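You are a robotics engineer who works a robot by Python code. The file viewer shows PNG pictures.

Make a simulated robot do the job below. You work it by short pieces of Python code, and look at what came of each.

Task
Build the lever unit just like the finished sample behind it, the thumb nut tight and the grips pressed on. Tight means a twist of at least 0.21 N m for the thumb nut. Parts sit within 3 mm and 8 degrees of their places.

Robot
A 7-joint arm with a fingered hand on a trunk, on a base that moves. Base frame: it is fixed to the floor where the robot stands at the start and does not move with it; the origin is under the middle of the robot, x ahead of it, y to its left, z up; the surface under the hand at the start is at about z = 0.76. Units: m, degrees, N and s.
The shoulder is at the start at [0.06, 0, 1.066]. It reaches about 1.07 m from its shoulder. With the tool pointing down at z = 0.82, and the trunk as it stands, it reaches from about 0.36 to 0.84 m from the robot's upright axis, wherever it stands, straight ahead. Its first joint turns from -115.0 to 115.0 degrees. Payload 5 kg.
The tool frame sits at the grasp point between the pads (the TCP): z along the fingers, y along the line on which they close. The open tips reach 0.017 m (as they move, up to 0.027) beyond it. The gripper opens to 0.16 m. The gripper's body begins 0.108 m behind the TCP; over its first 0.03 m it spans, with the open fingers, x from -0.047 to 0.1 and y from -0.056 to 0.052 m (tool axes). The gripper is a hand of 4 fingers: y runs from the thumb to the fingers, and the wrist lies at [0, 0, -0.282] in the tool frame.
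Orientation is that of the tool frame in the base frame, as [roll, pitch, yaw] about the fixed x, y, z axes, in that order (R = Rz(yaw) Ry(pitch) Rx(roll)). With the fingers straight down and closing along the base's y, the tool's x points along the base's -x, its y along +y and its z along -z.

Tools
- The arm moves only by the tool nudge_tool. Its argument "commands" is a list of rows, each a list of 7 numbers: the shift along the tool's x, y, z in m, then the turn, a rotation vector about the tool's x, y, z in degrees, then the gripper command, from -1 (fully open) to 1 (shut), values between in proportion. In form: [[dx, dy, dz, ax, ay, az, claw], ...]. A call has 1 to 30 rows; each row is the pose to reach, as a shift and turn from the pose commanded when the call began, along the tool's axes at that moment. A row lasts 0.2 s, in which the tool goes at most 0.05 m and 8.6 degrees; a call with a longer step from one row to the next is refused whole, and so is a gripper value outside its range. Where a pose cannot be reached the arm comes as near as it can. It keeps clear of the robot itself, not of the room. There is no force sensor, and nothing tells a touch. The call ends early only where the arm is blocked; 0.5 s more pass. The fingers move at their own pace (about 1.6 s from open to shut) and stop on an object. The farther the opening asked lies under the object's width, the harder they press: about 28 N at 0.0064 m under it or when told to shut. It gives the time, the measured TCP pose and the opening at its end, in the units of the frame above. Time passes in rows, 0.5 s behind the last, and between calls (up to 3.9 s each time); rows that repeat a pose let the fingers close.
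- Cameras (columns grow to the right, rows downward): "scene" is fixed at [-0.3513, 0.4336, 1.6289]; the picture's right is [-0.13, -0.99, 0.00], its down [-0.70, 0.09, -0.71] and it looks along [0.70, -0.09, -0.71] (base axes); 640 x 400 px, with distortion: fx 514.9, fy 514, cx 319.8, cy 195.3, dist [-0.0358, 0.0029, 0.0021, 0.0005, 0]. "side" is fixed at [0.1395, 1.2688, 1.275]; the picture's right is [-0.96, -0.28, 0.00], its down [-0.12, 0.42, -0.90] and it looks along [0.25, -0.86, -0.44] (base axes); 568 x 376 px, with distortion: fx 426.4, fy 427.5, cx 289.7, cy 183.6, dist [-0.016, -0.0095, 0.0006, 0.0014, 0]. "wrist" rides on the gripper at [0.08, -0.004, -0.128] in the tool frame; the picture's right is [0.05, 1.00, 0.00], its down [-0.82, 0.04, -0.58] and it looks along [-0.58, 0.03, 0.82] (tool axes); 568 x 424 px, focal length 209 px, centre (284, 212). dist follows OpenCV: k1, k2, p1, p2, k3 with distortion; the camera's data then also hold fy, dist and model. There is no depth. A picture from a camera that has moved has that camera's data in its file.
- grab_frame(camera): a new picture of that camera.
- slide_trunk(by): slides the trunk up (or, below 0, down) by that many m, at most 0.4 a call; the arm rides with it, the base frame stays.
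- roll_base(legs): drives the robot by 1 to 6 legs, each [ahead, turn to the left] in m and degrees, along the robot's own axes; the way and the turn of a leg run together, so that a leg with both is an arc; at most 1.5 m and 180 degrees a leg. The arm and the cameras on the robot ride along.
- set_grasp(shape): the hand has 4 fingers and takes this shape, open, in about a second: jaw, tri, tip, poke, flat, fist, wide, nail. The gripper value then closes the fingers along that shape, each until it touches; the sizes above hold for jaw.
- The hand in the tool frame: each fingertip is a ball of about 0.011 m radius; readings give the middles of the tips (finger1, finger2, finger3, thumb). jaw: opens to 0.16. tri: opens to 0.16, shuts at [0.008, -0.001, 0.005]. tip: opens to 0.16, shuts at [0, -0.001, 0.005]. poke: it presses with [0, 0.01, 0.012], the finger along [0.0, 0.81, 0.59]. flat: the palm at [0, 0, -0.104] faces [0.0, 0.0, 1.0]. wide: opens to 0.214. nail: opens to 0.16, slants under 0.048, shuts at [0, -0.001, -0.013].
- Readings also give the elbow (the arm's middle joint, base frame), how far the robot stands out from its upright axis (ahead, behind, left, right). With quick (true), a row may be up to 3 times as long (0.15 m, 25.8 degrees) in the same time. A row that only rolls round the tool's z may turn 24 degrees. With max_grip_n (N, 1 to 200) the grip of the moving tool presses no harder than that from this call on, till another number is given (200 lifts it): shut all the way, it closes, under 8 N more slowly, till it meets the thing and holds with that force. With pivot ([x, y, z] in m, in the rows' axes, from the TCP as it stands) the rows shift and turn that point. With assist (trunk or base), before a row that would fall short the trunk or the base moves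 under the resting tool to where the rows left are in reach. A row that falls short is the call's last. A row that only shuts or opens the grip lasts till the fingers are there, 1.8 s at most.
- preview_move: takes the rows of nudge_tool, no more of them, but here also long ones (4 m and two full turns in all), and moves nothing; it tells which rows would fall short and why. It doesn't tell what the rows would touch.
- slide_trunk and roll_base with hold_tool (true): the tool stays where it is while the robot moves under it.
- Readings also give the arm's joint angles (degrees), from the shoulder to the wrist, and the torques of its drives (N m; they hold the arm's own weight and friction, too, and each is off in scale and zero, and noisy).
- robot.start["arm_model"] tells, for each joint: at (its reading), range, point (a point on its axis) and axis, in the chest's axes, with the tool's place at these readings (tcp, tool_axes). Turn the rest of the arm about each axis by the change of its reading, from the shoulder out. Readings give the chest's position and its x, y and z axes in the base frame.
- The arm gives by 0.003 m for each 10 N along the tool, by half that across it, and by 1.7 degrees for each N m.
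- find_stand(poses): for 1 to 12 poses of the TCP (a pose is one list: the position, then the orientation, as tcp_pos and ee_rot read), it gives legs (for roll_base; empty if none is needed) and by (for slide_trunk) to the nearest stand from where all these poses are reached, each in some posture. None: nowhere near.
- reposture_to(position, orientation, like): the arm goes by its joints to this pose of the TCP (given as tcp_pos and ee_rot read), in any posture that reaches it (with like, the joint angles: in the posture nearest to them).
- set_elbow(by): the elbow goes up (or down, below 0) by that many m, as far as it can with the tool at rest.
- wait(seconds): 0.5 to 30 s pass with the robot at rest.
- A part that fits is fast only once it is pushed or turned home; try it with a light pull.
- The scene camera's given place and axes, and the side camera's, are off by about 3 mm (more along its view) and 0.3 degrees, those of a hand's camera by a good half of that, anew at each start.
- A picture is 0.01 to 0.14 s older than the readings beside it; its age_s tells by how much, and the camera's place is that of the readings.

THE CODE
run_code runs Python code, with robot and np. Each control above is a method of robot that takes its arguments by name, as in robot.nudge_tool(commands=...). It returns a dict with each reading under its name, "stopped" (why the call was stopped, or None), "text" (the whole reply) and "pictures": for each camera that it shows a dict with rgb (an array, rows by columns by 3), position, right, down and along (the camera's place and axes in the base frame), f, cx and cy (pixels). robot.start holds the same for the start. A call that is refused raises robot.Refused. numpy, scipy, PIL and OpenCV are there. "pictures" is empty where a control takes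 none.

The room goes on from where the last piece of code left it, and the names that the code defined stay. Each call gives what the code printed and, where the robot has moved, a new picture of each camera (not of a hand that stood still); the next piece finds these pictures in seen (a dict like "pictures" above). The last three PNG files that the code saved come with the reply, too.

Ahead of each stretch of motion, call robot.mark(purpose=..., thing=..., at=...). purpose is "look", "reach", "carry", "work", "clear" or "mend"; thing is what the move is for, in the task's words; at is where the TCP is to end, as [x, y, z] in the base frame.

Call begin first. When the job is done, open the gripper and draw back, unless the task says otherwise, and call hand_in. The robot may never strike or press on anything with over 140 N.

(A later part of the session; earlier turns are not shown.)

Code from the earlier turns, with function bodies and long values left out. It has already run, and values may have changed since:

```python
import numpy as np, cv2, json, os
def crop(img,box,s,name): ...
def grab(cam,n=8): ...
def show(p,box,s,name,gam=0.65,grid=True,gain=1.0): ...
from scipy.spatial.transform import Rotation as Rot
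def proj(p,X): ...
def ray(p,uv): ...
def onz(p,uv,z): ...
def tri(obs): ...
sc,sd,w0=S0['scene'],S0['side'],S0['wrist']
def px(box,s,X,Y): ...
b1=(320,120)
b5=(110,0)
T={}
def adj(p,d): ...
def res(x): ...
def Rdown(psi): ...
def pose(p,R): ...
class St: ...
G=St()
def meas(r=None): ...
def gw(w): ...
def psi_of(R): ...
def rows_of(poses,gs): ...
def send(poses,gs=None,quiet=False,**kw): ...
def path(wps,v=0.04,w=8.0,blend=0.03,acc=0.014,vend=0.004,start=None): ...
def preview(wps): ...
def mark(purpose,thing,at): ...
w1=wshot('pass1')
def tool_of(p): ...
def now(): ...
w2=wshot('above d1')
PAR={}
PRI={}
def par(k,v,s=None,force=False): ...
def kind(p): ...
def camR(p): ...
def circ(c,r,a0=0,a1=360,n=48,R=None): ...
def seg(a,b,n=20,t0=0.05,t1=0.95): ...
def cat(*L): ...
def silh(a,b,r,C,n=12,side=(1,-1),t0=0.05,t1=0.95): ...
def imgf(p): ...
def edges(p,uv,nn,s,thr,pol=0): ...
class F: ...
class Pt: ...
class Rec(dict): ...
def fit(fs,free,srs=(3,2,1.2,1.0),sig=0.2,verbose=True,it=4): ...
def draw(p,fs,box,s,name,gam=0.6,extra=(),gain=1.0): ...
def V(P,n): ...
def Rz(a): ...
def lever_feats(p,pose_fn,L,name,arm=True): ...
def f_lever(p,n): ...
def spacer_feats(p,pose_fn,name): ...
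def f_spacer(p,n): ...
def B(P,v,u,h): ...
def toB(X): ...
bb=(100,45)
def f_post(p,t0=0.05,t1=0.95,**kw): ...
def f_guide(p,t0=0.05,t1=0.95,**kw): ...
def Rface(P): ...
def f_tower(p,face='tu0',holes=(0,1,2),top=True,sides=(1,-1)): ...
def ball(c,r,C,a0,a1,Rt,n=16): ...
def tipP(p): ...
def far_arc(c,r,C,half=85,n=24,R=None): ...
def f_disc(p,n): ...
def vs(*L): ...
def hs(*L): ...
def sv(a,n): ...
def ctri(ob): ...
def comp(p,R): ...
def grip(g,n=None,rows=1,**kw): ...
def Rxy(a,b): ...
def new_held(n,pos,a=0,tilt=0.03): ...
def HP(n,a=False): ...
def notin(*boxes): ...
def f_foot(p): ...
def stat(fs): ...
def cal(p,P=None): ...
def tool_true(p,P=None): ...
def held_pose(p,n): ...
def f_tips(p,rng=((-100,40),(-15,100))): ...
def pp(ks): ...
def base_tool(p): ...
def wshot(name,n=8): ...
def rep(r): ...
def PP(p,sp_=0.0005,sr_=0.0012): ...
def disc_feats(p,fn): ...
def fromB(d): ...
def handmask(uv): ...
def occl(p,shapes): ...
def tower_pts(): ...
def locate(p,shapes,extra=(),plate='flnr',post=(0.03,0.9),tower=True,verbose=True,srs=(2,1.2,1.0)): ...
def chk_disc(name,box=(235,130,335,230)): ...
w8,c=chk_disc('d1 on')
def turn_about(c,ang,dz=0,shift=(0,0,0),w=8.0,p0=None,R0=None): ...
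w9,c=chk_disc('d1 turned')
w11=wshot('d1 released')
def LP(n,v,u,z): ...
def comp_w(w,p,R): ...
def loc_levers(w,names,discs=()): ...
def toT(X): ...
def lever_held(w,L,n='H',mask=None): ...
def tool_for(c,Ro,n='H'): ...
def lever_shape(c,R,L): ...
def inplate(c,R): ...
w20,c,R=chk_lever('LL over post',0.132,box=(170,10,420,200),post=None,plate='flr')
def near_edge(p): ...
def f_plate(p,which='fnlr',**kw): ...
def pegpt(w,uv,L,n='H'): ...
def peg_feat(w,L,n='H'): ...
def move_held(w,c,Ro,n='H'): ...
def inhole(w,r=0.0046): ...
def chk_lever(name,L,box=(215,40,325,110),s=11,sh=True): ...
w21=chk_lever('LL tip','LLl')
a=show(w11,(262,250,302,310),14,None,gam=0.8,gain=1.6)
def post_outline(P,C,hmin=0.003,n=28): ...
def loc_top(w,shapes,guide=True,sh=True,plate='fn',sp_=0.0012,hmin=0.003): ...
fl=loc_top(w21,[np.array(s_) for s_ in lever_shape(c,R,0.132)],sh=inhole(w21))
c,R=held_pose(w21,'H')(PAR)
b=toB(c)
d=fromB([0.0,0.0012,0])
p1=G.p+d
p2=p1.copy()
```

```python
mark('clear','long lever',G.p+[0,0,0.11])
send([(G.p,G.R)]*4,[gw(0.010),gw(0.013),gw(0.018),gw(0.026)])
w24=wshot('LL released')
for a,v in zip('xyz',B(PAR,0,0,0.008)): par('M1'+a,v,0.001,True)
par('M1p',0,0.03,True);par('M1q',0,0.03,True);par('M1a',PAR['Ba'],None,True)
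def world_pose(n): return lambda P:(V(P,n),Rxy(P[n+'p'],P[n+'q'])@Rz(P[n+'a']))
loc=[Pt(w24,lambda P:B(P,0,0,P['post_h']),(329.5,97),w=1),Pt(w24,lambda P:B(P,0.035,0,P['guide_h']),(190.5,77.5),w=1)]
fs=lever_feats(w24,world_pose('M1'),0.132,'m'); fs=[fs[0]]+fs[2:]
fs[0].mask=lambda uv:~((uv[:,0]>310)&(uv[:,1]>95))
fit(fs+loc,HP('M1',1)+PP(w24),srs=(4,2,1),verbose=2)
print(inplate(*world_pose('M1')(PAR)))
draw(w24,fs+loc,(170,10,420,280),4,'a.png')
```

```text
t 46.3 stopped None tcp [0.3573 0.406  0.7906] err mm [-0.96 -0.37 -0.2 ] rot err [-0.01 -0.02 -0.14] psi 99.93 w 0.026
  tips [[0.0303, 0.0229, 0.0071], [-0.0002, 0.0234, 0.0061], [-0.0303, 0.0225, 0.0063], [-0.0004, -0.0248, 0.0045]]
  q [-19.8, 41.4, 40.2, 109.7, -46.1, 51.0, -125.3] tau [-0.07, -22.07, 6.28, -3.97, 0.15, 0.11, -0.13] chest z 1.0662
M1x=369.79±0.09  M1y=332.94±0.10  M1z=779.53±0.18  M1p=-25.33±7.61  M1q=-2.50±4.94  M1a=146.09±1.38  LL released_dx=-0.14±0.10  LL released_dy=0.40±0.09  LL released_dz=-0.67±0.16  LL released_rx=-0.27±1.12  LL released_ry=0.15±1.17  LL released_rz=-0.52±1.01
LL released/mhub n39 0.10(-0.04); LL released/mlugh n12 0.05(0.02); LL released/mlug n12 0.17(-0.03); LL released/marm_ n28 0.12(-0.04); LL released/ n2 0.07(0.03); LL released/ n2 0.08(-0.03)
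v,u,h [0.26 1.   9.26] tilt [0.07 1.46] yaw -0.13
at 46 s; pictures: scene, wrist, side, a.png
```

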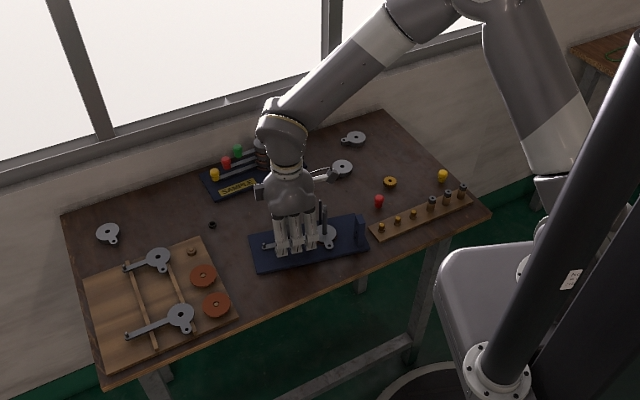

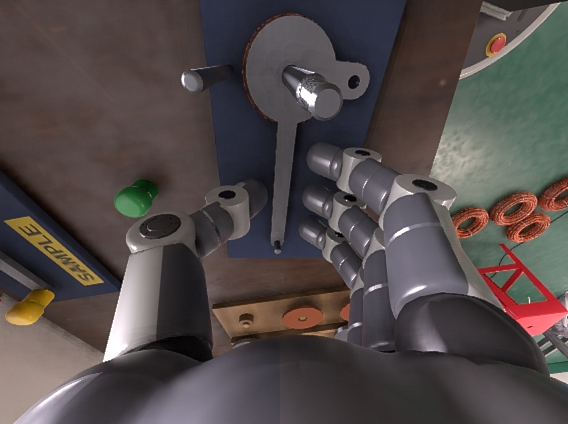

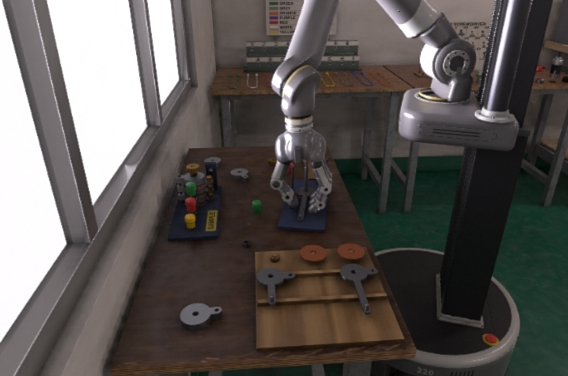

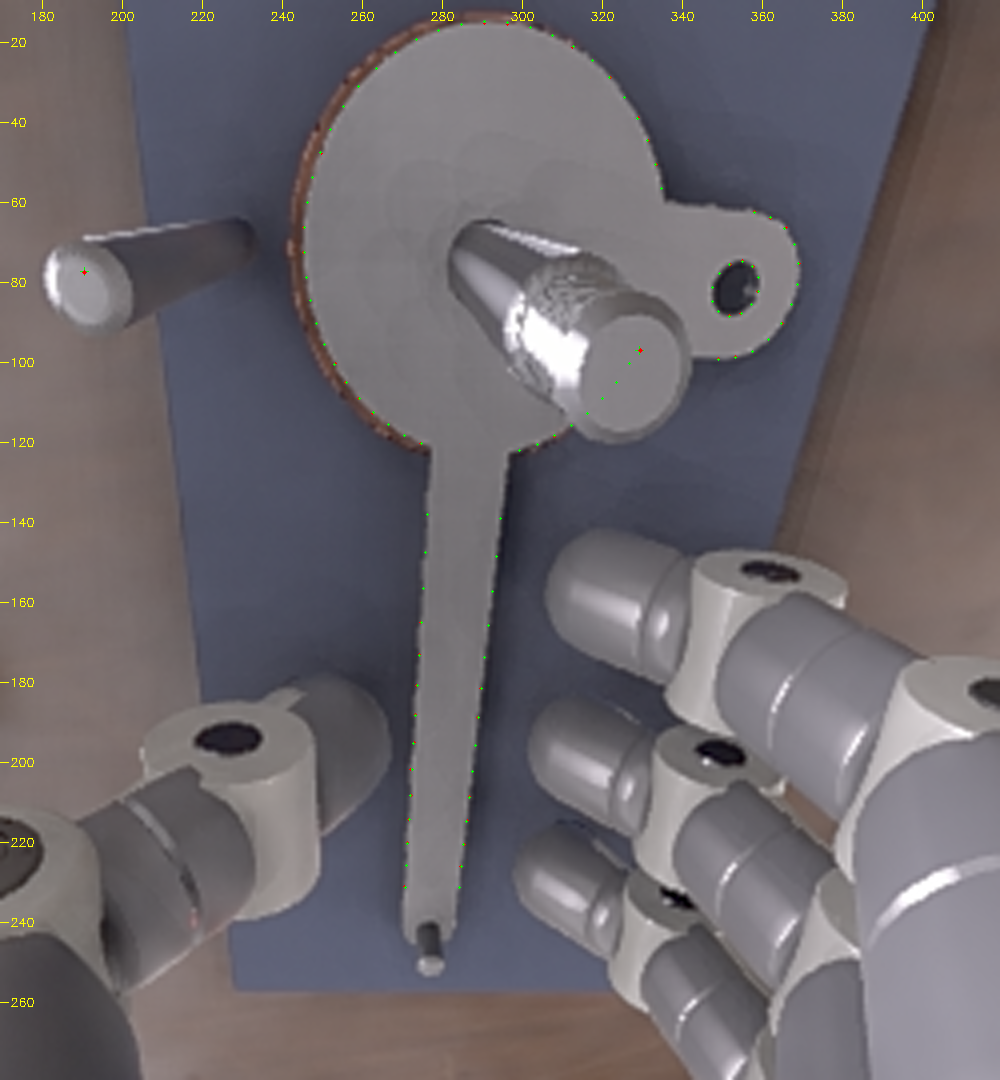

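```python
show(w11,(0,95,130,175),9,'a.png',gam=0.55)
show(w9,(0,70,200,145),6,'b.png',gam=0.55)
show(w8,(20,160,180,270),7,'c.png',gam=0.55)
```

```text
at 46 s; pictures: a.png, b.png, c.png
```

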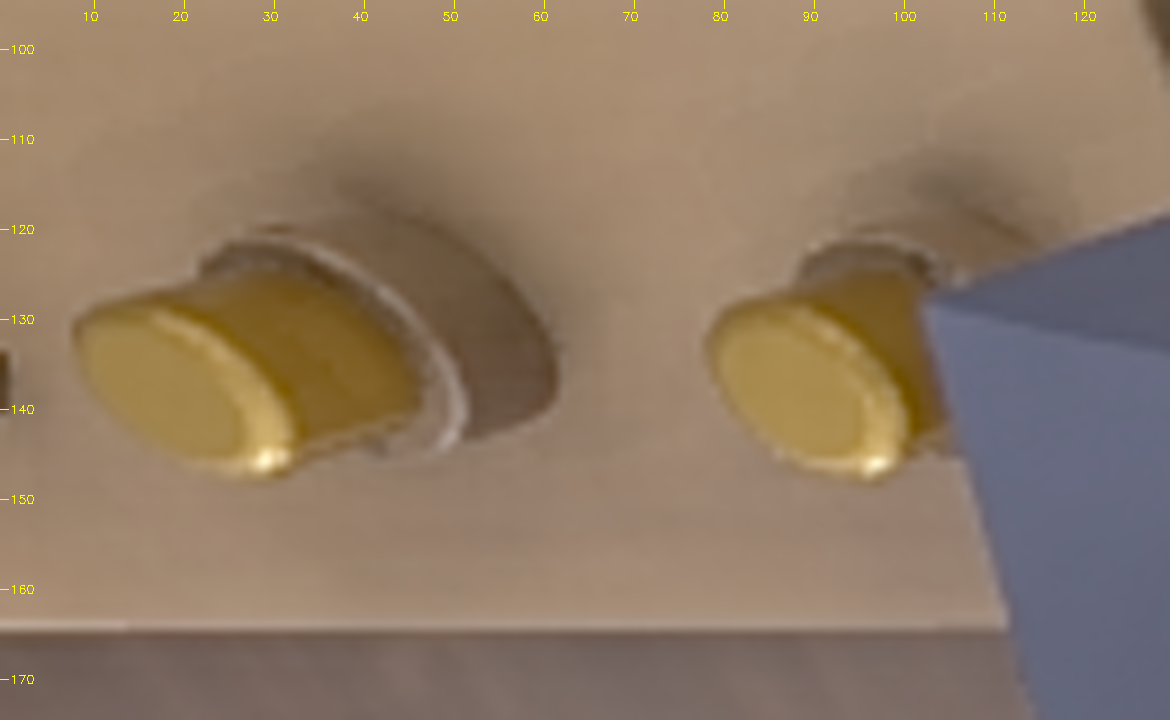

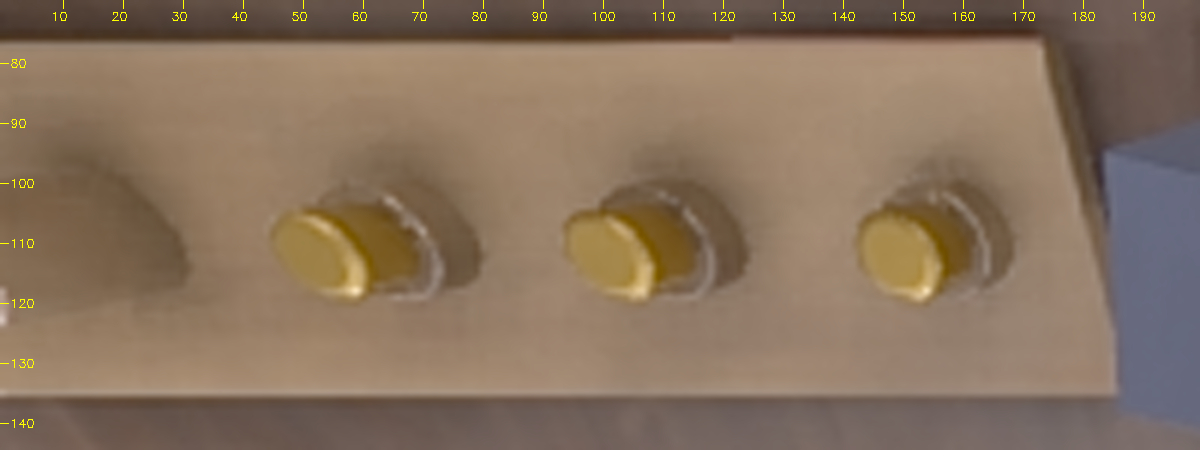

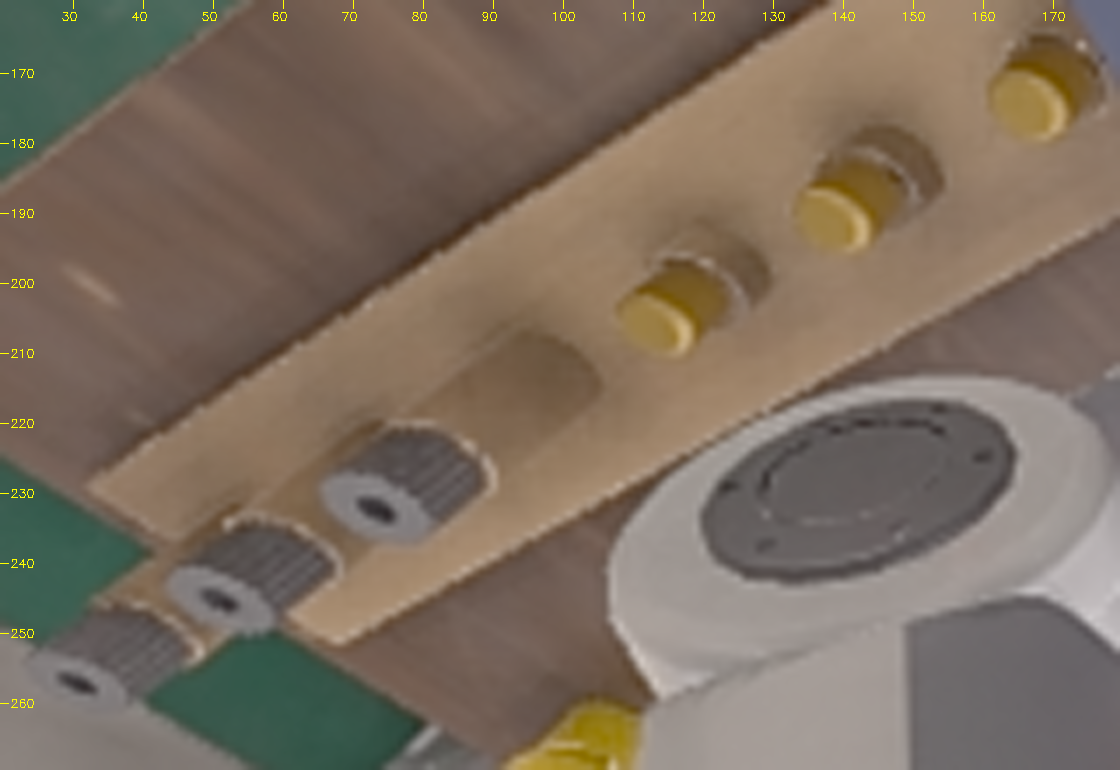

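```python
def tri2(ob,name=''):
    X,f=ctri(ob); print(name,X,f); return X
p11=(0,95);p9=(0,70);p8=(20,160)
T['pin1']=tri2([(w11,px(p11,9,792,390)),(w9,px(p9,6,895,255)),(w8,px(p8,7,1025,105)),(w0,px(b5,5,745,74)),(w1,px(bb,9,232,553))],'pin1')
T['pin2']=tri2([(w11,px(p11,9,163,388)),(w9,px(p9,6,602,255)),(w8,px(p8,7,828,219)),(w0,px(b5,5,631,126)),(w1,px(bb,9,70,716))],'pin2')
T['pin3']=tri2([(w9,px(p9,6,312,254)),(w8,px(p8,7,651,326)),(w0,px(b5,5,521,176))],'pin3')
p1=(20,90)
T['adj1']=tri2([(w8,px(p8,7,376,509)),(w1,px(p1,7,303,512)),(w0,px(b5,5,377,227)),(sc,px(b1,7,787,546))],'adj1')
T['adj2']=tri2([(w8,px(p8,7,220,601)),(w1,px(p1,7,203,614)),(w0,px(b5,5,266,275)),(sc,px(b1,7,898,499))],'adj2')
T['adj3']=tri2([(w8,px(p8,7,77,684)),(w1,px(p1,7,108,709)),(w0,px(b5,5,161,324)),(sc,px(b1,7,1005,456))],'adj3')
def cyl(c,r,h,n=40): return [circ(c,r,n=n)[0],circ(np.array(c)-[0,0,h],r,n=n)[0]]
ex=sum([cyl(T['pin%d'%i]-[0,0,0.001],0.0058,0.010)+cyl(T['pin%d'%i]-[0,0,0.011],0.0072,0.008) for i in(1,2,3)],[])+sum([cyl(T['adj%d'%i],0.008,0.011)+cyl(T['adj%d'%i]-[0,0,0.011],0.0085,0.028) for i in(1,2,3)],[])
draw(w11,[],(0,95,130,175),9,'a.png',gam=0.55,extra=ex)
draw(w8,[],(20,160,180,270),7,'c.png',gam=0.55,extra=ex)
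draw(w2,[],(20,290,100,380),10,'b.png',gam=0.55,extra=ex)
```

```text
pin1 [0.3704 0.2066 0.7885] [ 0.4  0.1  0.1 -0.3 -0.5  0.3  0.  -0.3 -0.3  0.5]
pin2 [0.3853 0.1672 0.7885] [ 0.3  0.3  0.3 -0.5 -0.5  0.5 -0.4 -0.3 -0.2  0.2]
pin3 [0.4005 0.1282 0.7886] [ 0.4 -0.1 -0.3  0.4 -0.4 -0.2]
adj1 [0.4177 0.0833 0.8076] [-0.2  0.2  0.3  0.   0.  -0.2  0.1  0.2]
adj2 [0.4334 0.0423 0.8076] [-0.2  0.   0.1  0.1  0.2  0.2 -0.1  0.4]
adj3 [0.4491 0.0011 0.8075] [-0.2  0.   0.3  0.1  0.  -0.  -0.1  0.2]
at 46 s; pictures: a.png, c.png, b.png
```

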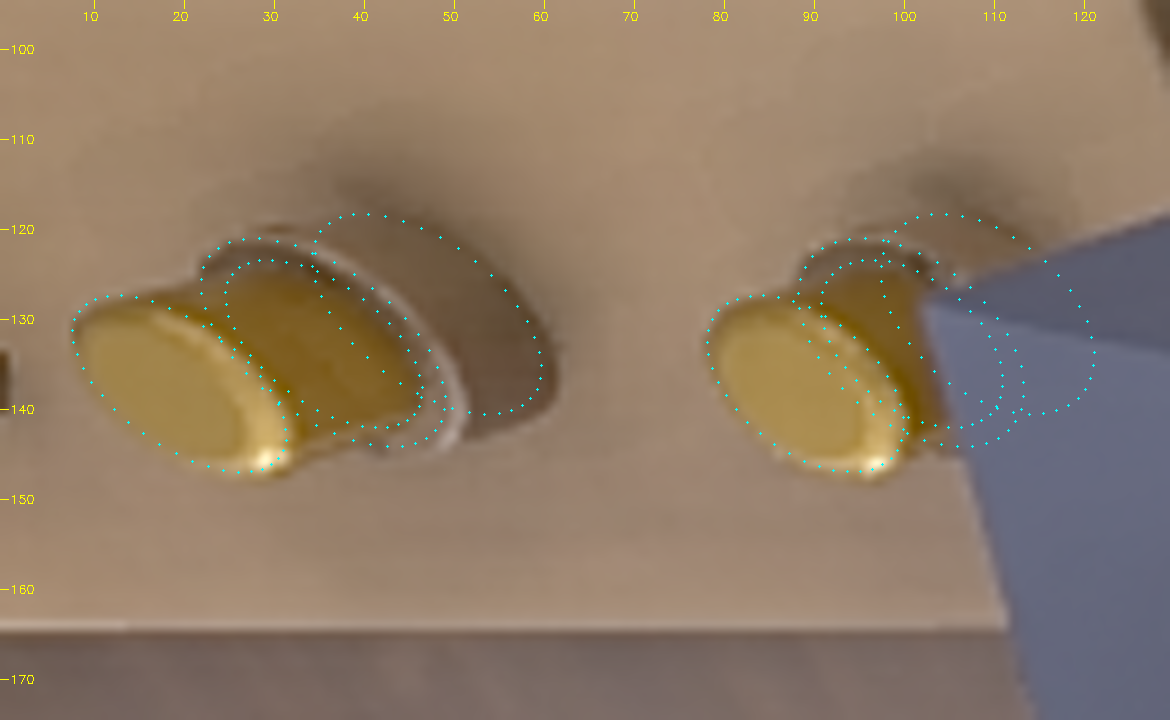

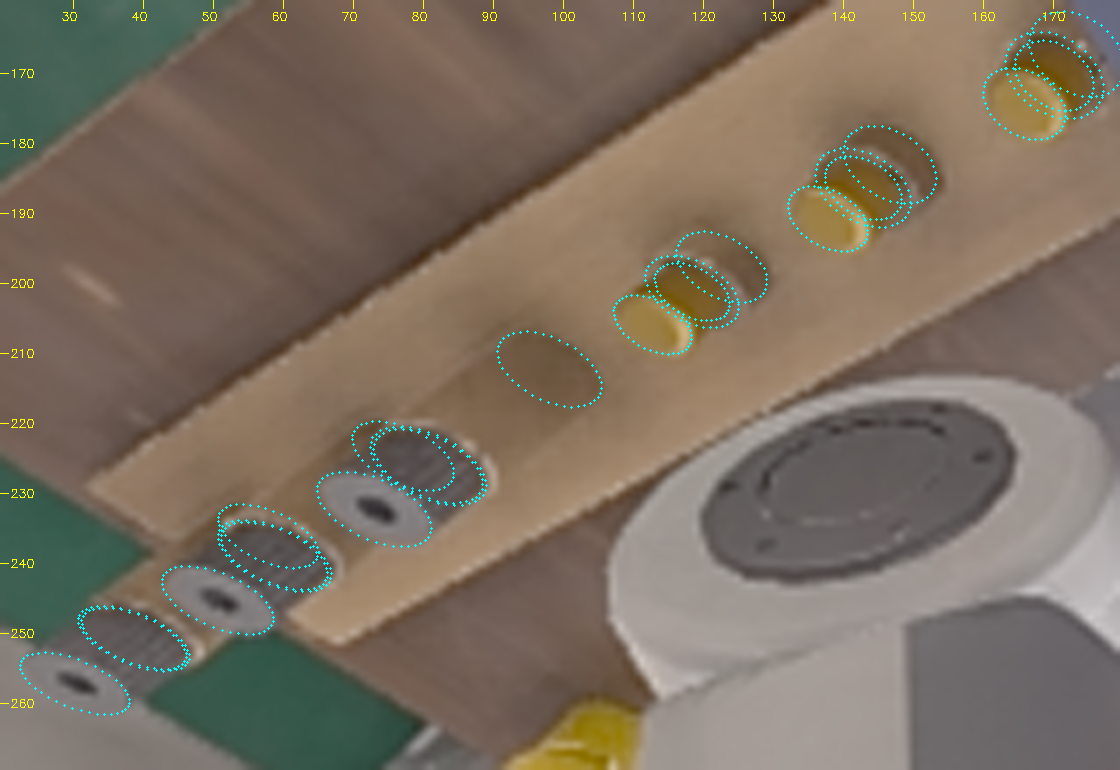

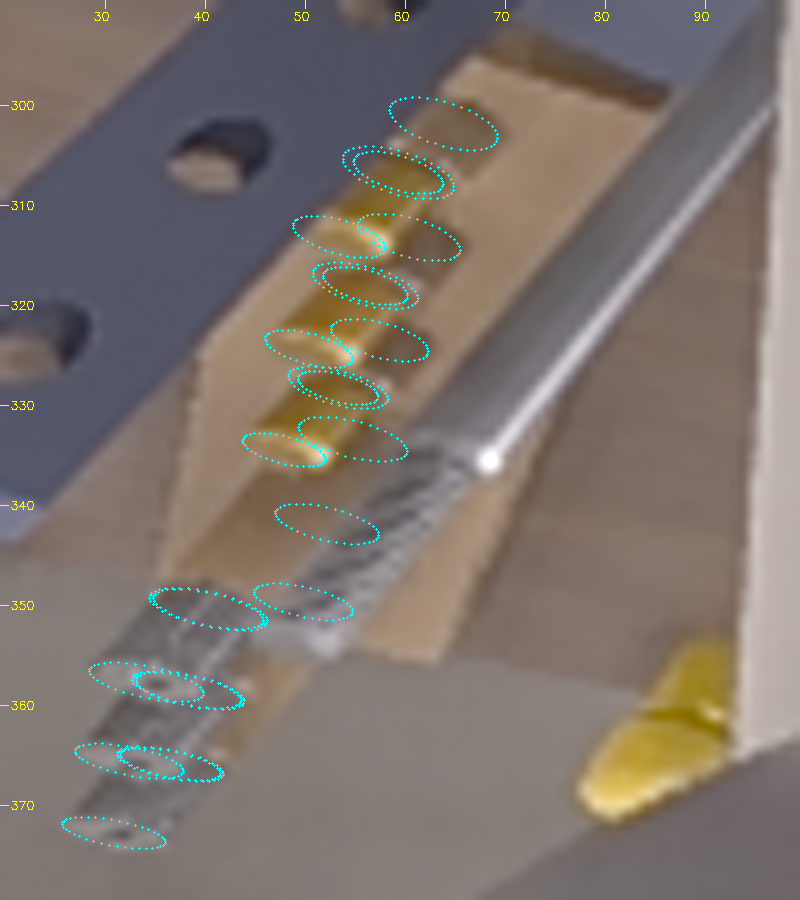

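```python
def Rtool(psi,roll=0,pitch=0):
    """roll>0 raises the finger side; pitch>0 tilts tool z toward tool +x's old direction (camera goes up)"""
    return Rdown(psi)@Rot.from_rotvec([-np.radians(roll),0,0]).as_matrix()@Rot.from_rotvec([0,np.radians(pitch),0]).as_matrix()
print(Rtool(0,4.5)[:,1], Rtool(-81.5,0,45))
def spin(p0,psi0,p1,psi1,n=6,**k): return [(np.array(p0)+(np.array(p1)-p0)*t,Rtool(psi0+(psi1-psi0)*t,**k)) for t in np.arange(1,n+1)/n]
up=G.p+[0,0,0.11]
Cc=np.array([PAR['spCx'],PAR['spCy'],0.78]);Bc=np.array([PAR['spBx'],PAR['spBy'],0.78])
print('C at 104'); preview([(up,G.R)]+spin(up,100,Cc+[0,0,0.1],104,2)+[(Cc,Rdown(104))])
print('B at 140'); preview([(up,G.R)]+spin(up,100,Bc+[0,0,0.1],140,2)+[(Bc,Rdown(140))])
pf=T['adj1']; pi=B(PAR,-0.036,-0.085,0.0144)
print('ferrule'); preview([(up,G.R)]+spin(up,100,pf+[0,0,0.1],-81.5,4)+[(pf,Rtool(-81.5,0,-45)),(pf+[0,0,0.06],Rtool(-81.5,0,-45)),(pi+[0,-0.06,0.08],Rtool(-81.5,0,0)),(pi+[0,-0.04,0.0],Rtool(-81.5,0,45)),(pi,Rtool(-81.5,0,45))])
ps=[pose([PAR['spAx'],PAR['spAy'],0.78],Rdown(-149)),pose(Cc,Rdown(-76)),pose(B(PAR,0,0,0.12),Rdown(8.5)),pose(B(PAR,0,0,0.03),Rdown(-171.5)),pose(B(PAR,-0.036,0,0.03),Rdown(-26.5)),pose(T['adj3'],Rtool(-81.5,0,-45)),pose(pi,Rtool(-81.5,0,45))]
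print(robot.find_stand(poses=ps)['text'])
print(robot.find_stand(poses=ps[:1]+ps[2:3])['text'])
```

```text
[0.     0.9969 0.0785] [[-0.1045  0.989  -0.1045]
 [ 0.6993  0.1478  0.6993]
 [ 0.7071  0.     -0.7071]]
C at 104
every row is in reach
fingertips at the last pose, as now bent (base frame): [[0.676, 0.17, 0.773], [0.669, 0.199, 0.774], [0.662, 0.228, 0.774], [0.715, 0.211, 0.776]]
B at 140
would fall short: row 3, 4 (row 3: joint 7 at its end (1 is at the shoulder); short by 0.061 m and 10.0 degrees; another posture of the arm reaches the last pose; with assist the robot looks for a place from which the rows are in reach)
fingertips at the last pose, as now bent (base frame): [[0.591, 0.222, 0.773], [0.568, 0.241, 0.774], [0.545, 0.261, 0.774], [0.598, 0.278, 0.776]]
ferrule
would fall short: row 5, 6, 7, 8, 9 (row 5: joint 7 at its end (1 is at the shoulder); short by 0.039 m and 149.0 degrees; another posture of the arm reaches the last pose; with assist the robot looks for a place from which the rows are in reach)
fingertips at the last pose, as now bent (base frame): [[0.365, 0.272, 0.801], [0.368, 0.25, 0.781], [0.371, 0.229, 0.759], [0.321, 0.242, 0.782]]
legs: [[0.0, -90.0], [-0.225, 0.0], [0.0, 90.0]]
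by: -0.1
legs: [[0.0, -78.7], [-0.3824, 0.0], [0.0, 78.7]]
by: 0.0
at 46 s; pictures: scene, wrist, side
```

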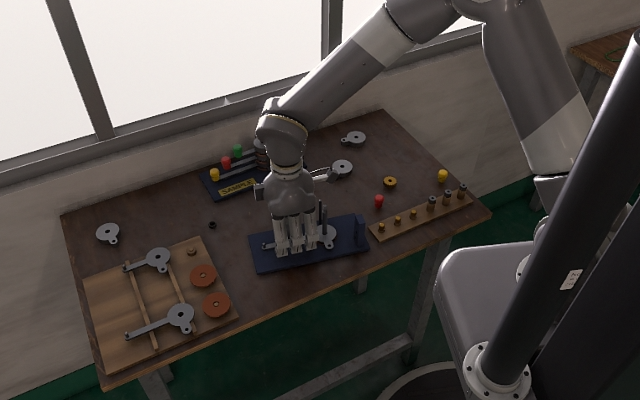

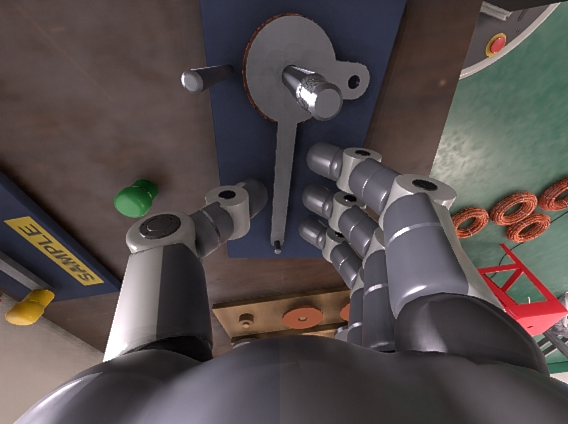

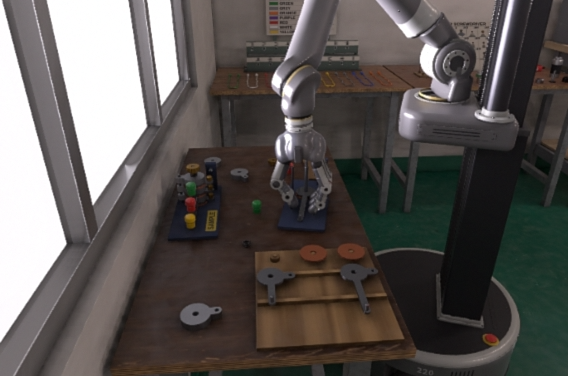

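```python
def rows_of(poses,gs):
    rows=[]; prev=np.zeros(3)
    for (p,R),g in zip(poses,gs):
        rv=Rot.from_matrix(G.R.T@R).as_rotvec(degrees=True); a=np.linalg.norm(rv)
        if a>1e-6:
            rv=min([rv*(a+360*k)/a for k in(-2,-1,0,1)],key=lambda x:np.linalg.norm(x-prev))
        prev=rv
        rows.append(list(map(float,G.R.T@(np.array(p)-G.p)))+list(map(float,rv))+[float(g)])
    return rows
def ramp(ps,g1,i0=0,hold=4):
    n=max(1,len(ps)-i0-hold); return ([G.g]*i0+list(np.linspace(G.g,g1,n+1)[1:])+[g1]*hold)[:len(ps)]
def shape(s):
    r=robot.set_grasp(shape=s); G.g=-1.0; rep(r)
send(path([(G.p+[0,0,0.05],Rdown(98)),(G.p+[0.005,-0.01,0.115],Rdown(80))],v=0.035,vend=0.012))
mark('reach','first brass pin',T['pin1']+[0,0,0.001])
shape('tip')
RP=Rtool(-55,4.5)
tg=T['pin1']+[0,0,0.028]
ps=path([([0.372,0.27,0.915],Rdown(10)),(tg+[0,0,0.06],Rtool(-55,3)),(tg,RP,0.015)])
print(len(ps))
send(ps,[gw(0.024)]*len(ps))
w25=wshot('above pin1')
ex=sum([cyl(T['pin%d'%i]-[0,0,0.001],0.0057,0.010) for i in(1,2,3)],[])
draw(w25,[],(200,100,400,280),6,'a.png',extra=ex)
```

```text
t 47.8 stopped None tcp [0.363  0.3966 0.9061] err mm [-0.19  0.24  0.34] rot err [-0.03 -0.18 -0.38] psi 79.62 w 0.0247
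  tips [[0.0303, 0.0229, 0.0071], [-0.0002, 0.0234, 0.0061], [-0.0304, 0.0245, 0.0064], [0.0004, -0.026, 0.0043]]
  q [-17.9, 26.5, 42.2, 109.8, -38.8, 60.9, -114.9] tau [-0.42, -18.13, 4.23, -6.5, 0.03, 0.18, -0.16] chest z 1.0662
t 48.7 stopped None tcp [0.3629 0.3967 0.9051] err mm [-0.33  0.41 -0.71] rot err [-0.06 -0.07 -0.13] psi 79.87 w 0.1599
  tips [[0.0293, 0.1195, -0.0096], [-0.0002, 0.0888, 0.0072], [-0.0296, 0.122, -0.0121], [-0.0002, -0.0875, 0.0056]]
  q [-17.9, 26.6, 42.2, 109.7, -38.9, 61.0, -115.0] tau [-0.23, -18.25, 4.16, -6.51, 0.19, 0.15, -0.06] chest z 1.0662
23
t 53.7 stopped None tcp [0.368  0.2054 0.8176] err mm [-2.4  -1.17  1.05] rot err [0.09 0.06 0.05] psi -54.96 w 0.0242
  tips [[0.0296, 0.1241, -0.0146], [-0.0008, 0.0232, 0.0061], [-0.0298, 0.1246, -0.0152], [-0.0002, -0.0255, 0.0046]]
  q [-16.5, 15.3, 18.0, 138.5, -18.2, 26.5, 2.4] tau [-0.29, -14.33, 0.95, -3.92, 0.02, -0.25, -0.08] chest z 1.0662
at 54 s; pictures: scene, wrist, side, a.png
```

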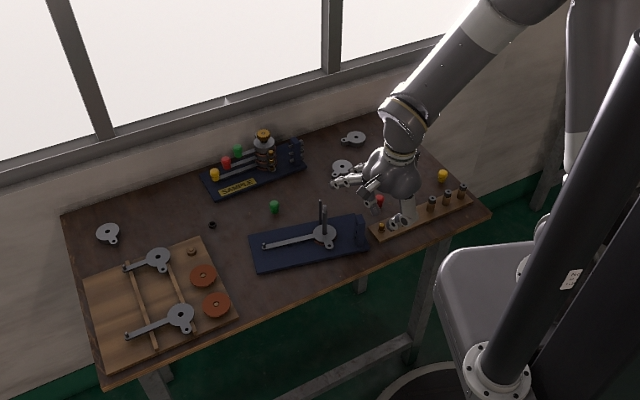

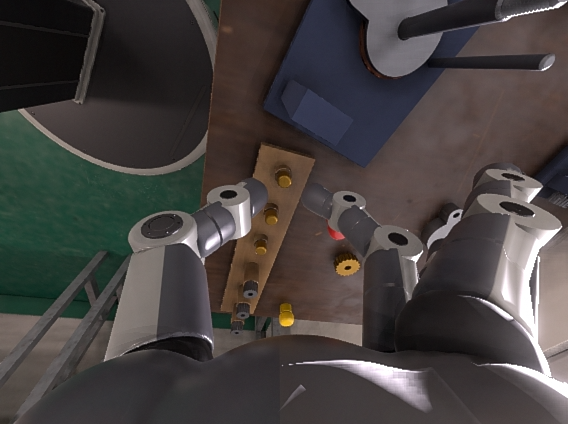

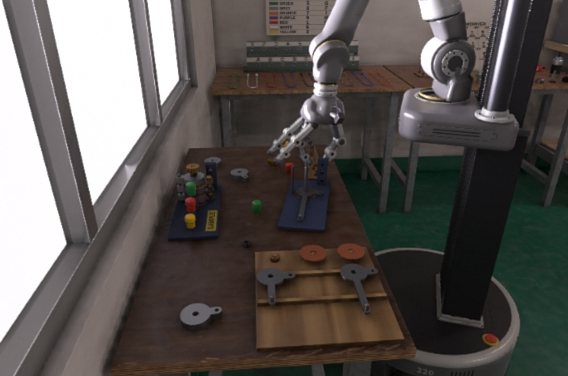

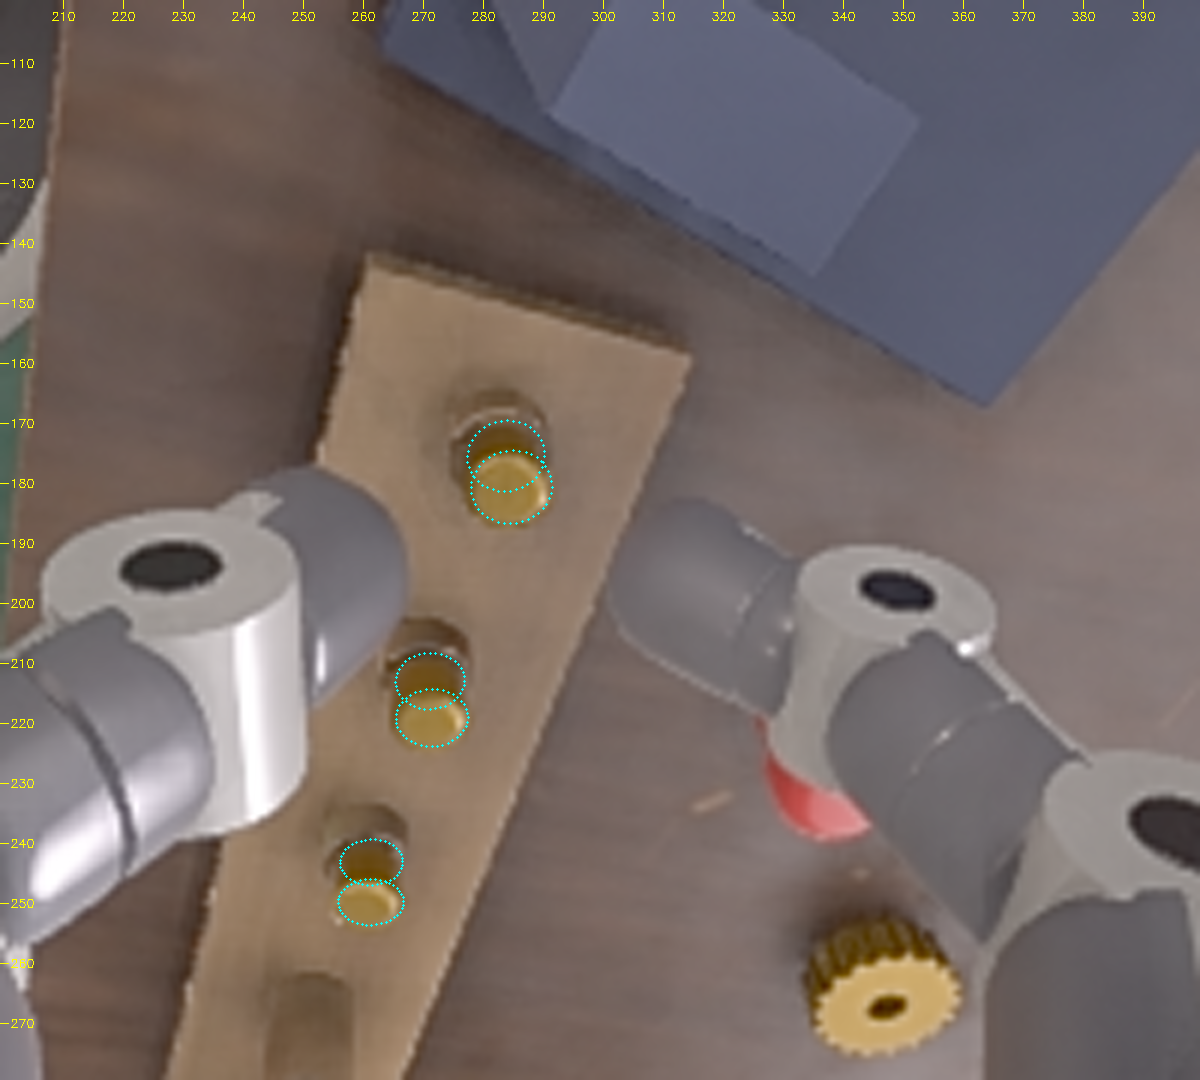

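```python
par('pin_r',0.0057);par('pin_h',0.011)
def pin_feats(w,fn,name='pin'):
    def far(P,C): c,R=fn(P); return far_arc(c-R[:,2]*0.0009,P['pin_r'],C,100,14,R)
    def sides(P,C): c,R=fn(P); return silh(c-R[:,2]*0.001,c-R[:,2]*P['pin_h'],P['pin_r'],C,5)
    def bot(P,C): c,R=fn(P); d=R.T@(C-c); a=np.degrees(np.arctan2(d[1],d[0])); return circ(c-R[:,2]*P['pin_h'],P['pin_r'],a-75,a+75,10,R)
    return [F(w,far,name=name+'far'),F(w,sides,name=name+'side'),F(w,bot,name=name+'bot')]
def loc_pins(w,ids):
    fs=[]
    for i in ids: fs+=pin_feats(w,lambda P,i=i:(T['pin%d'%i],np.eye(3)))[:2]
    ks=PP(w,0.001,0.0005); PRI[w['name']+'_dz']=(0,0.0003)
    fit(fs,ks,srs=(2,1.2),verbose=0); stat(fs); return fs
fl=loc_pins(w25,(1,2,3))
PC=np.array([0,-0.0007,0.0047])   # middle of the pinch in the tool frame
tg=T['pin1']-[0,0,0.0035]-RP@PC
pc,Rc=comp_w(w25,tg,RP); print((tool_true(w25)[0]-w25['cp'])*1e3)
send(path([(pc+[0,0,0.014],Rc),(pc,Rc)],v=0.01,blend=0.004),gw(0.020))
w26=wshot('at pin1'); fl=loc_pins(w26,(1,2,3)); tp,Rt=tool_true(w26)
print('pin top in tool',Rt.T@(T['pin1']-tp)*1e3)
draw(w26,fl,(230,150,340,240),10,'a.png')
```

```text
above pin1/pinfar n14 0.44(0.39); above pin1/pinside n7 0.96(-0.04); above pin1/pinfar n14 0.35(-0.04); above pin1/pinside n10 0.19(0.09); above pin1/pinfar n14 0.29(-0.03); above pin1/pinside n10 0.36(-0.12)
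[-1.7656 -0.8248  0.6827]
t 54.8 stopped None tcp [0.371  0.2076 0.7899] err mm [-1.45 -0.03  0.79] rot err [0.22 0.25 0.08] psi -55.00 w 0.0204
  tips [[0.0301, 0.1238, -0.0152], [0.0, 0.0197, 0.0061], [-0.0298, 0.1246, -0.0152], [-0.0003, -0.0234, 0.0046]]
  q [-19.4, 20.0, 15.0, 138.3, -20.6, 21.4, 7.1] tau [-0.46, -15.93, 0.29, -2.84, -0.01, -0.21, -0.05] chest z 1.0662
at pin1/pinfar n14 0.47(0.26); at pin1/pinside n9 1.20(0.63); at pin1/pinfar n14 0.40(-0.19); at pin1/pinside n9 0.53(0.20); at pin1/pinfar n13 0.26(-0.20); at pin1/pinside n10 0.13(0.12)
pin top in tool [-0.5472 -0.8281  0.9925]
at 55 s; pictures: scene, wrist, side, a.png
```

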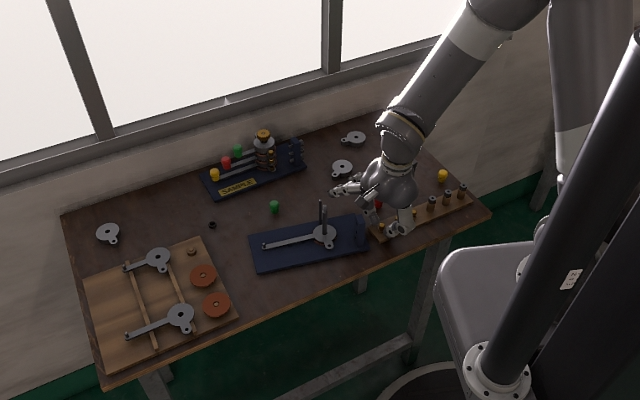

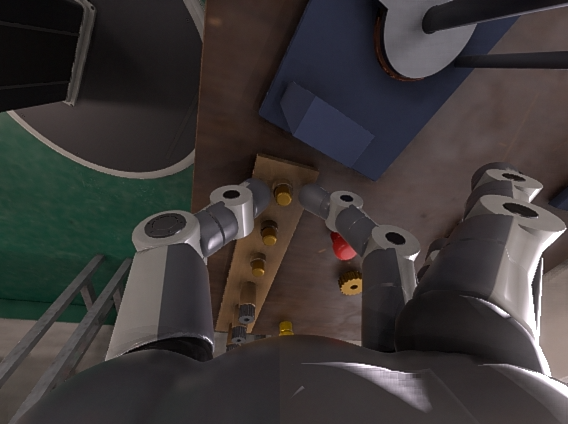

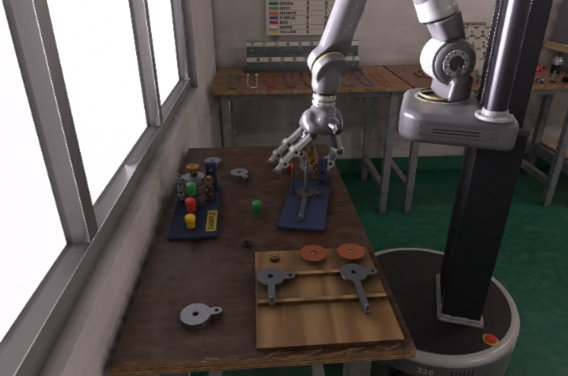

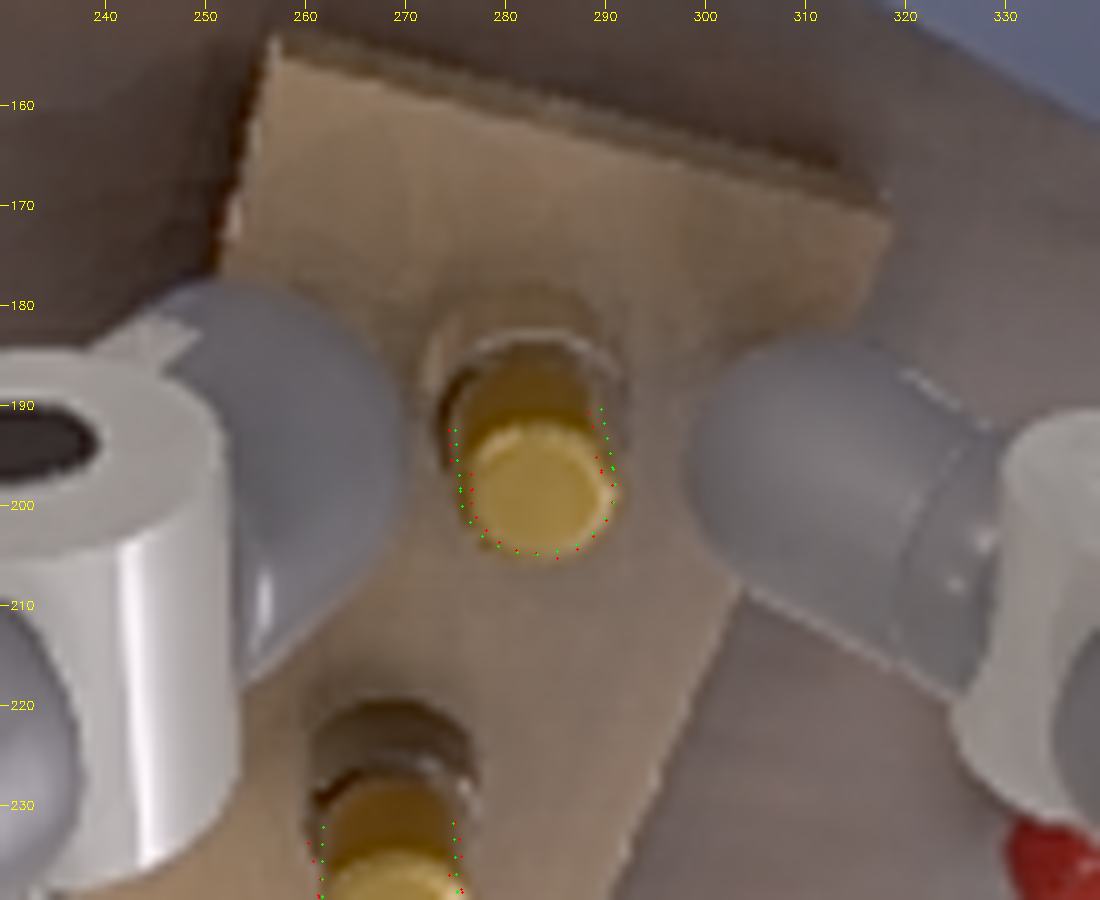

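```python
PAR['pin_r']=0.0055
grip(1.0,n=5)
mark('carry','first brass pin',B(PAR,-0.036,0,0.024))
send(path([(G.p+[0,0,0.010],G.R,0.005),(G.p+[0,0,0.03],G.R,0.012)],v=0.012,vend=0.01,blend=0))
w27=wshot('lift pin1')
show(w27,(250,160,320,225),14,'a.png')
a=show(grab('side',16),(280,120,350,190),8,None); b=show(grab('scene',16),(355,175,425,245),8,None)
sv(hs(a,b),'c.png')
```

```text
t 56.1 stopped None tcp [0.3708 0.2075 0.79  ] err mm [-1.57 -0.1   0.9 ] rot err [0.21 0.24 0.11] psi -54.96 w 0.0083
  tips [[0.0305, 0.1153, -0.0064], [-0.0002, 0.0131, 0.006], [-0.0299, 0.1151, -0.0068], [0.0003, -0.0165, 0.0042]]
  q [-19.4, 19.9, 15.0, 138.3, -20.6, 21.4, 7.1] tau [0.06, -16.37, 1.22, -3.05, 0.09, -0.2, -0.14] chest z 1.0662
t 57.4 stopped None tcp [0.3701 0.208  0.8211] err mm [-2.28  0.46  1.97] rot err [0.25 0.11 0.18] psi -54.89 w 0.0084
  tips [[0.0302, 0.101, 0.0024], [-0.0002, 0.0131, 0.006], [-0.03, 0.1003, 0.0013], [0.0003, -0.0165, 0.0042]]
  q [-16.4, 15.2, 18.2, 138.0, -18.2, 27.1, 2.0] tau [0.7, -14.34, 0.82, -4.01, 0.15, -0.06, -0.13] chest z 1.0662
at 57 s; pictures: scene, wrist, side, a.png, c.png
```

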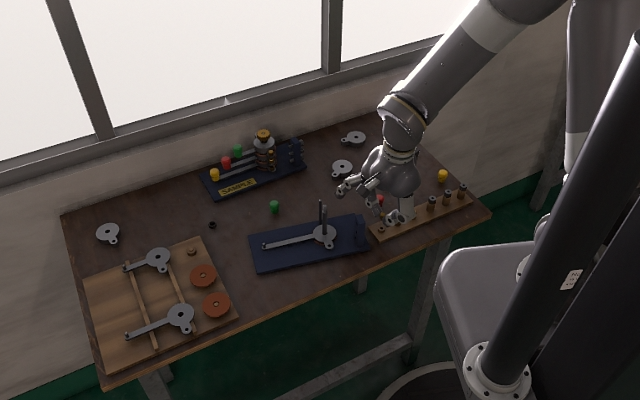

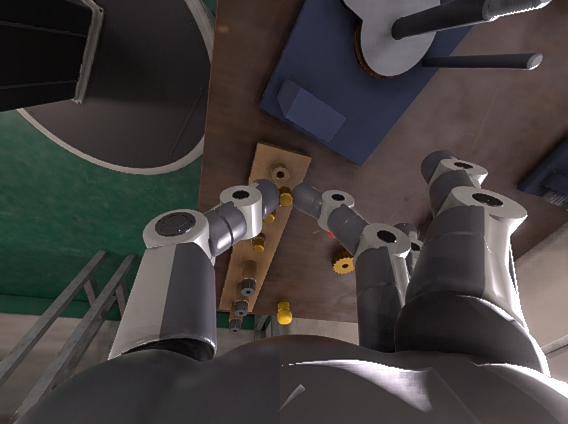

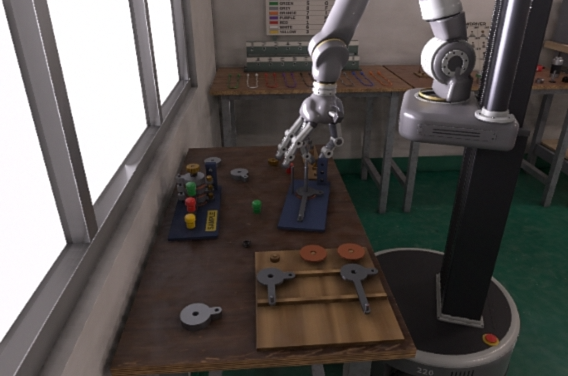

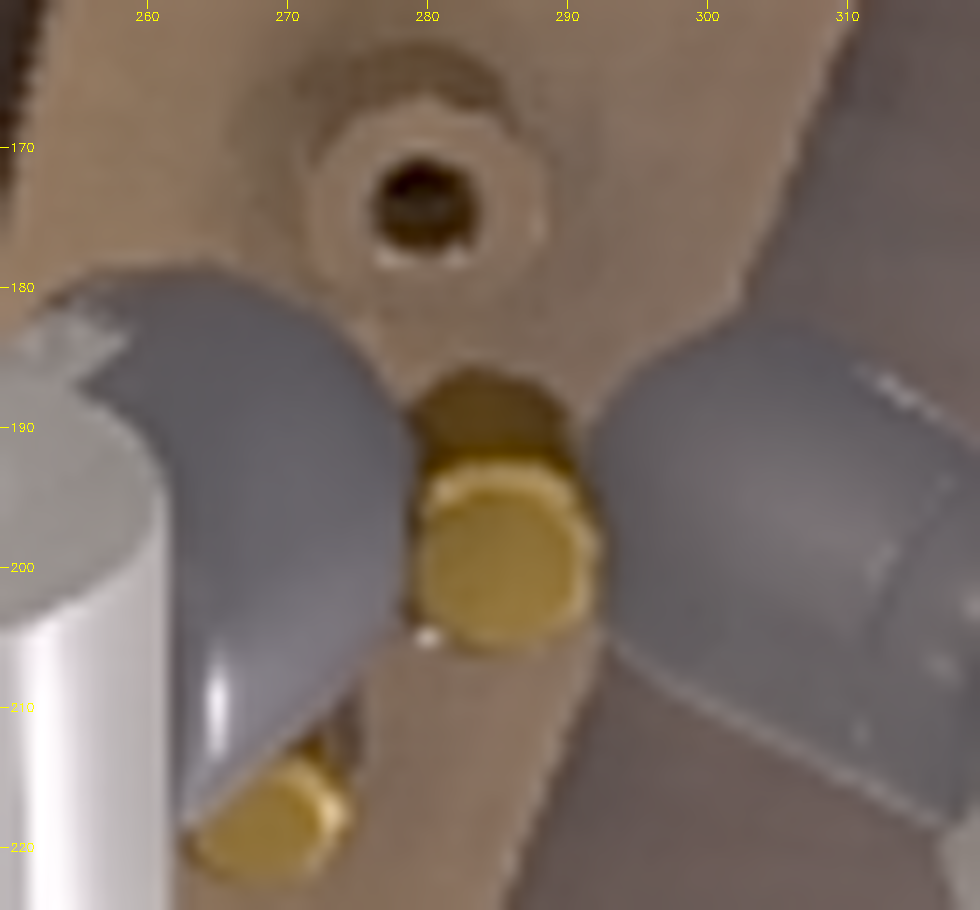

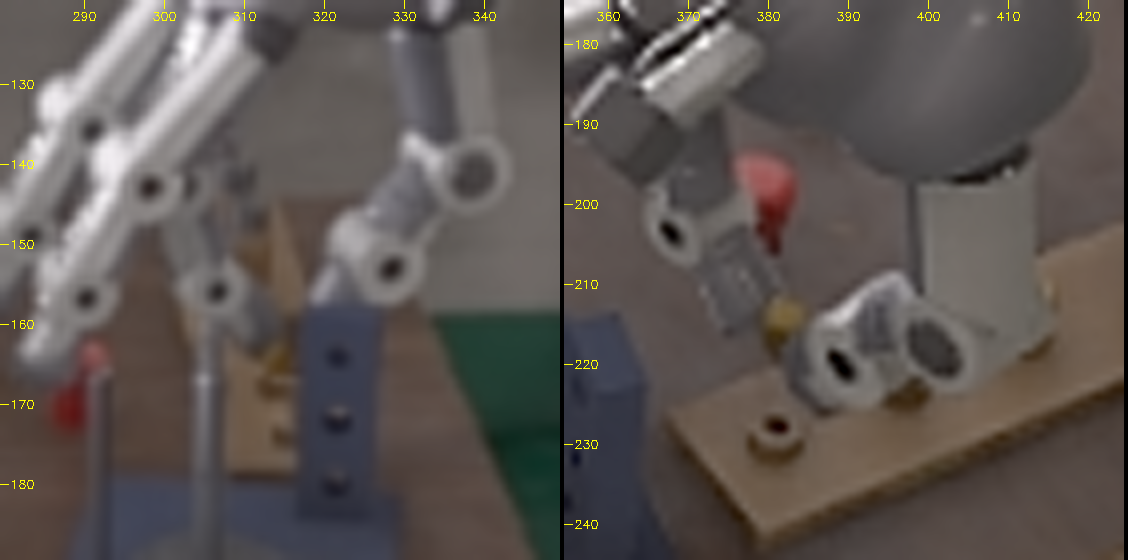

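```python
par('pinf_r',0.0045)
def pin_feats(w,fn,name='pin'):
    def ang(P,C): c,R=fn(P); d=R.T@(C-c); return c,R,np.degrees(np.arctan2(d[1],d[0]))
    def far(P,C): c,R,a=ang(P,C); return circ(c-R[:,2]*0.0009,P['pin_r'],a+130,a+230,10,R)
    def near(P,C): c,R,a=ang(P,C); return circ(c-R[:,2]*0.0009,P['pin_r'],a-70,a+70,12,R)
    def bot(P,C): c,R,a=ang(P,C); return circ(c-R[:,2]*P['pin_h'],P['pin_r'],a-65,a+65,12,R)
    return [F(w,far,name=name+'far'),F(w,near,name=name+'near',pol=-1),F(w,bot,name=name+'bot',pol=1)]
for a,v in zip('xyz',T['pin1']): par('Q'+a,v,0.001 if a!='z' else 0.0001,True)
par('Qp',0,1e-4,True);par('Qq',0,1e-4,True);par('Qa',0)
fs=pin_feats(w26,world_pose('Q')); fit(fs,HP('Q')+['pin_h','pin_r'],srs=(1.5,1),verbose=2)
tp,Rt=tool_true(w26); print(Rt.T@(V(PAR,'Q')-tp)*1e3)
a=draw(w26,fs,(265,175,301,211),16,None,gam=0.7,gain=1.4)
new_held('H',Rt.T@(V(PAR,'Q')-tp),tilt=0.08); PRI['Hz']=(PAR['Hz'],0.0004); PAR['Hy']+=0.0013; PAR['Hp']=-0.078; PRI['Hp']=(-0.078,0.08)
f2=pin_feats(w27,held_pose(w27,'H')); fit(f2,HP('H'),srs=(1.5,1),verbose=2)
c,R=held_pose(w27,'H')(PAR); print(np.degrees(R[:2,2]))
b=draw(w27,f2,(265,175,301,211),16,None,gam=0.7,gain=1.4)
sv(hs(a,b),'a.png')
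```

```text
Qx=370.64±0.07  Qy=206.51±0.08  Qz=788.55±0.10  Qp=0.00±0.10  Qq=-0.00±0.10  pin_h=14.19±0.19  pin_r=5.59±0.05
at pin1/pinfar n10 0.29(-0.07); at pin1/pinnear n12 0.28(0.11); at pin1/pinbot n11 0.18(-0.08)
[-0.7551 -0.6449  1.0044]
Hx=-1.41±0.24  Hy=0.42±0.09  Hz=1.43±0.38  Hp=43.72±12.71  Hq=-57.18±12.83
lift pin1/pinfar n10 0.24(0.23); lift pin1/pinnear n11 0.12(0.10); lift pin1/pinbot n6 0.33(0.19)
[-7.5485 -1.4863]
at 57 s; pictures: a.png
```

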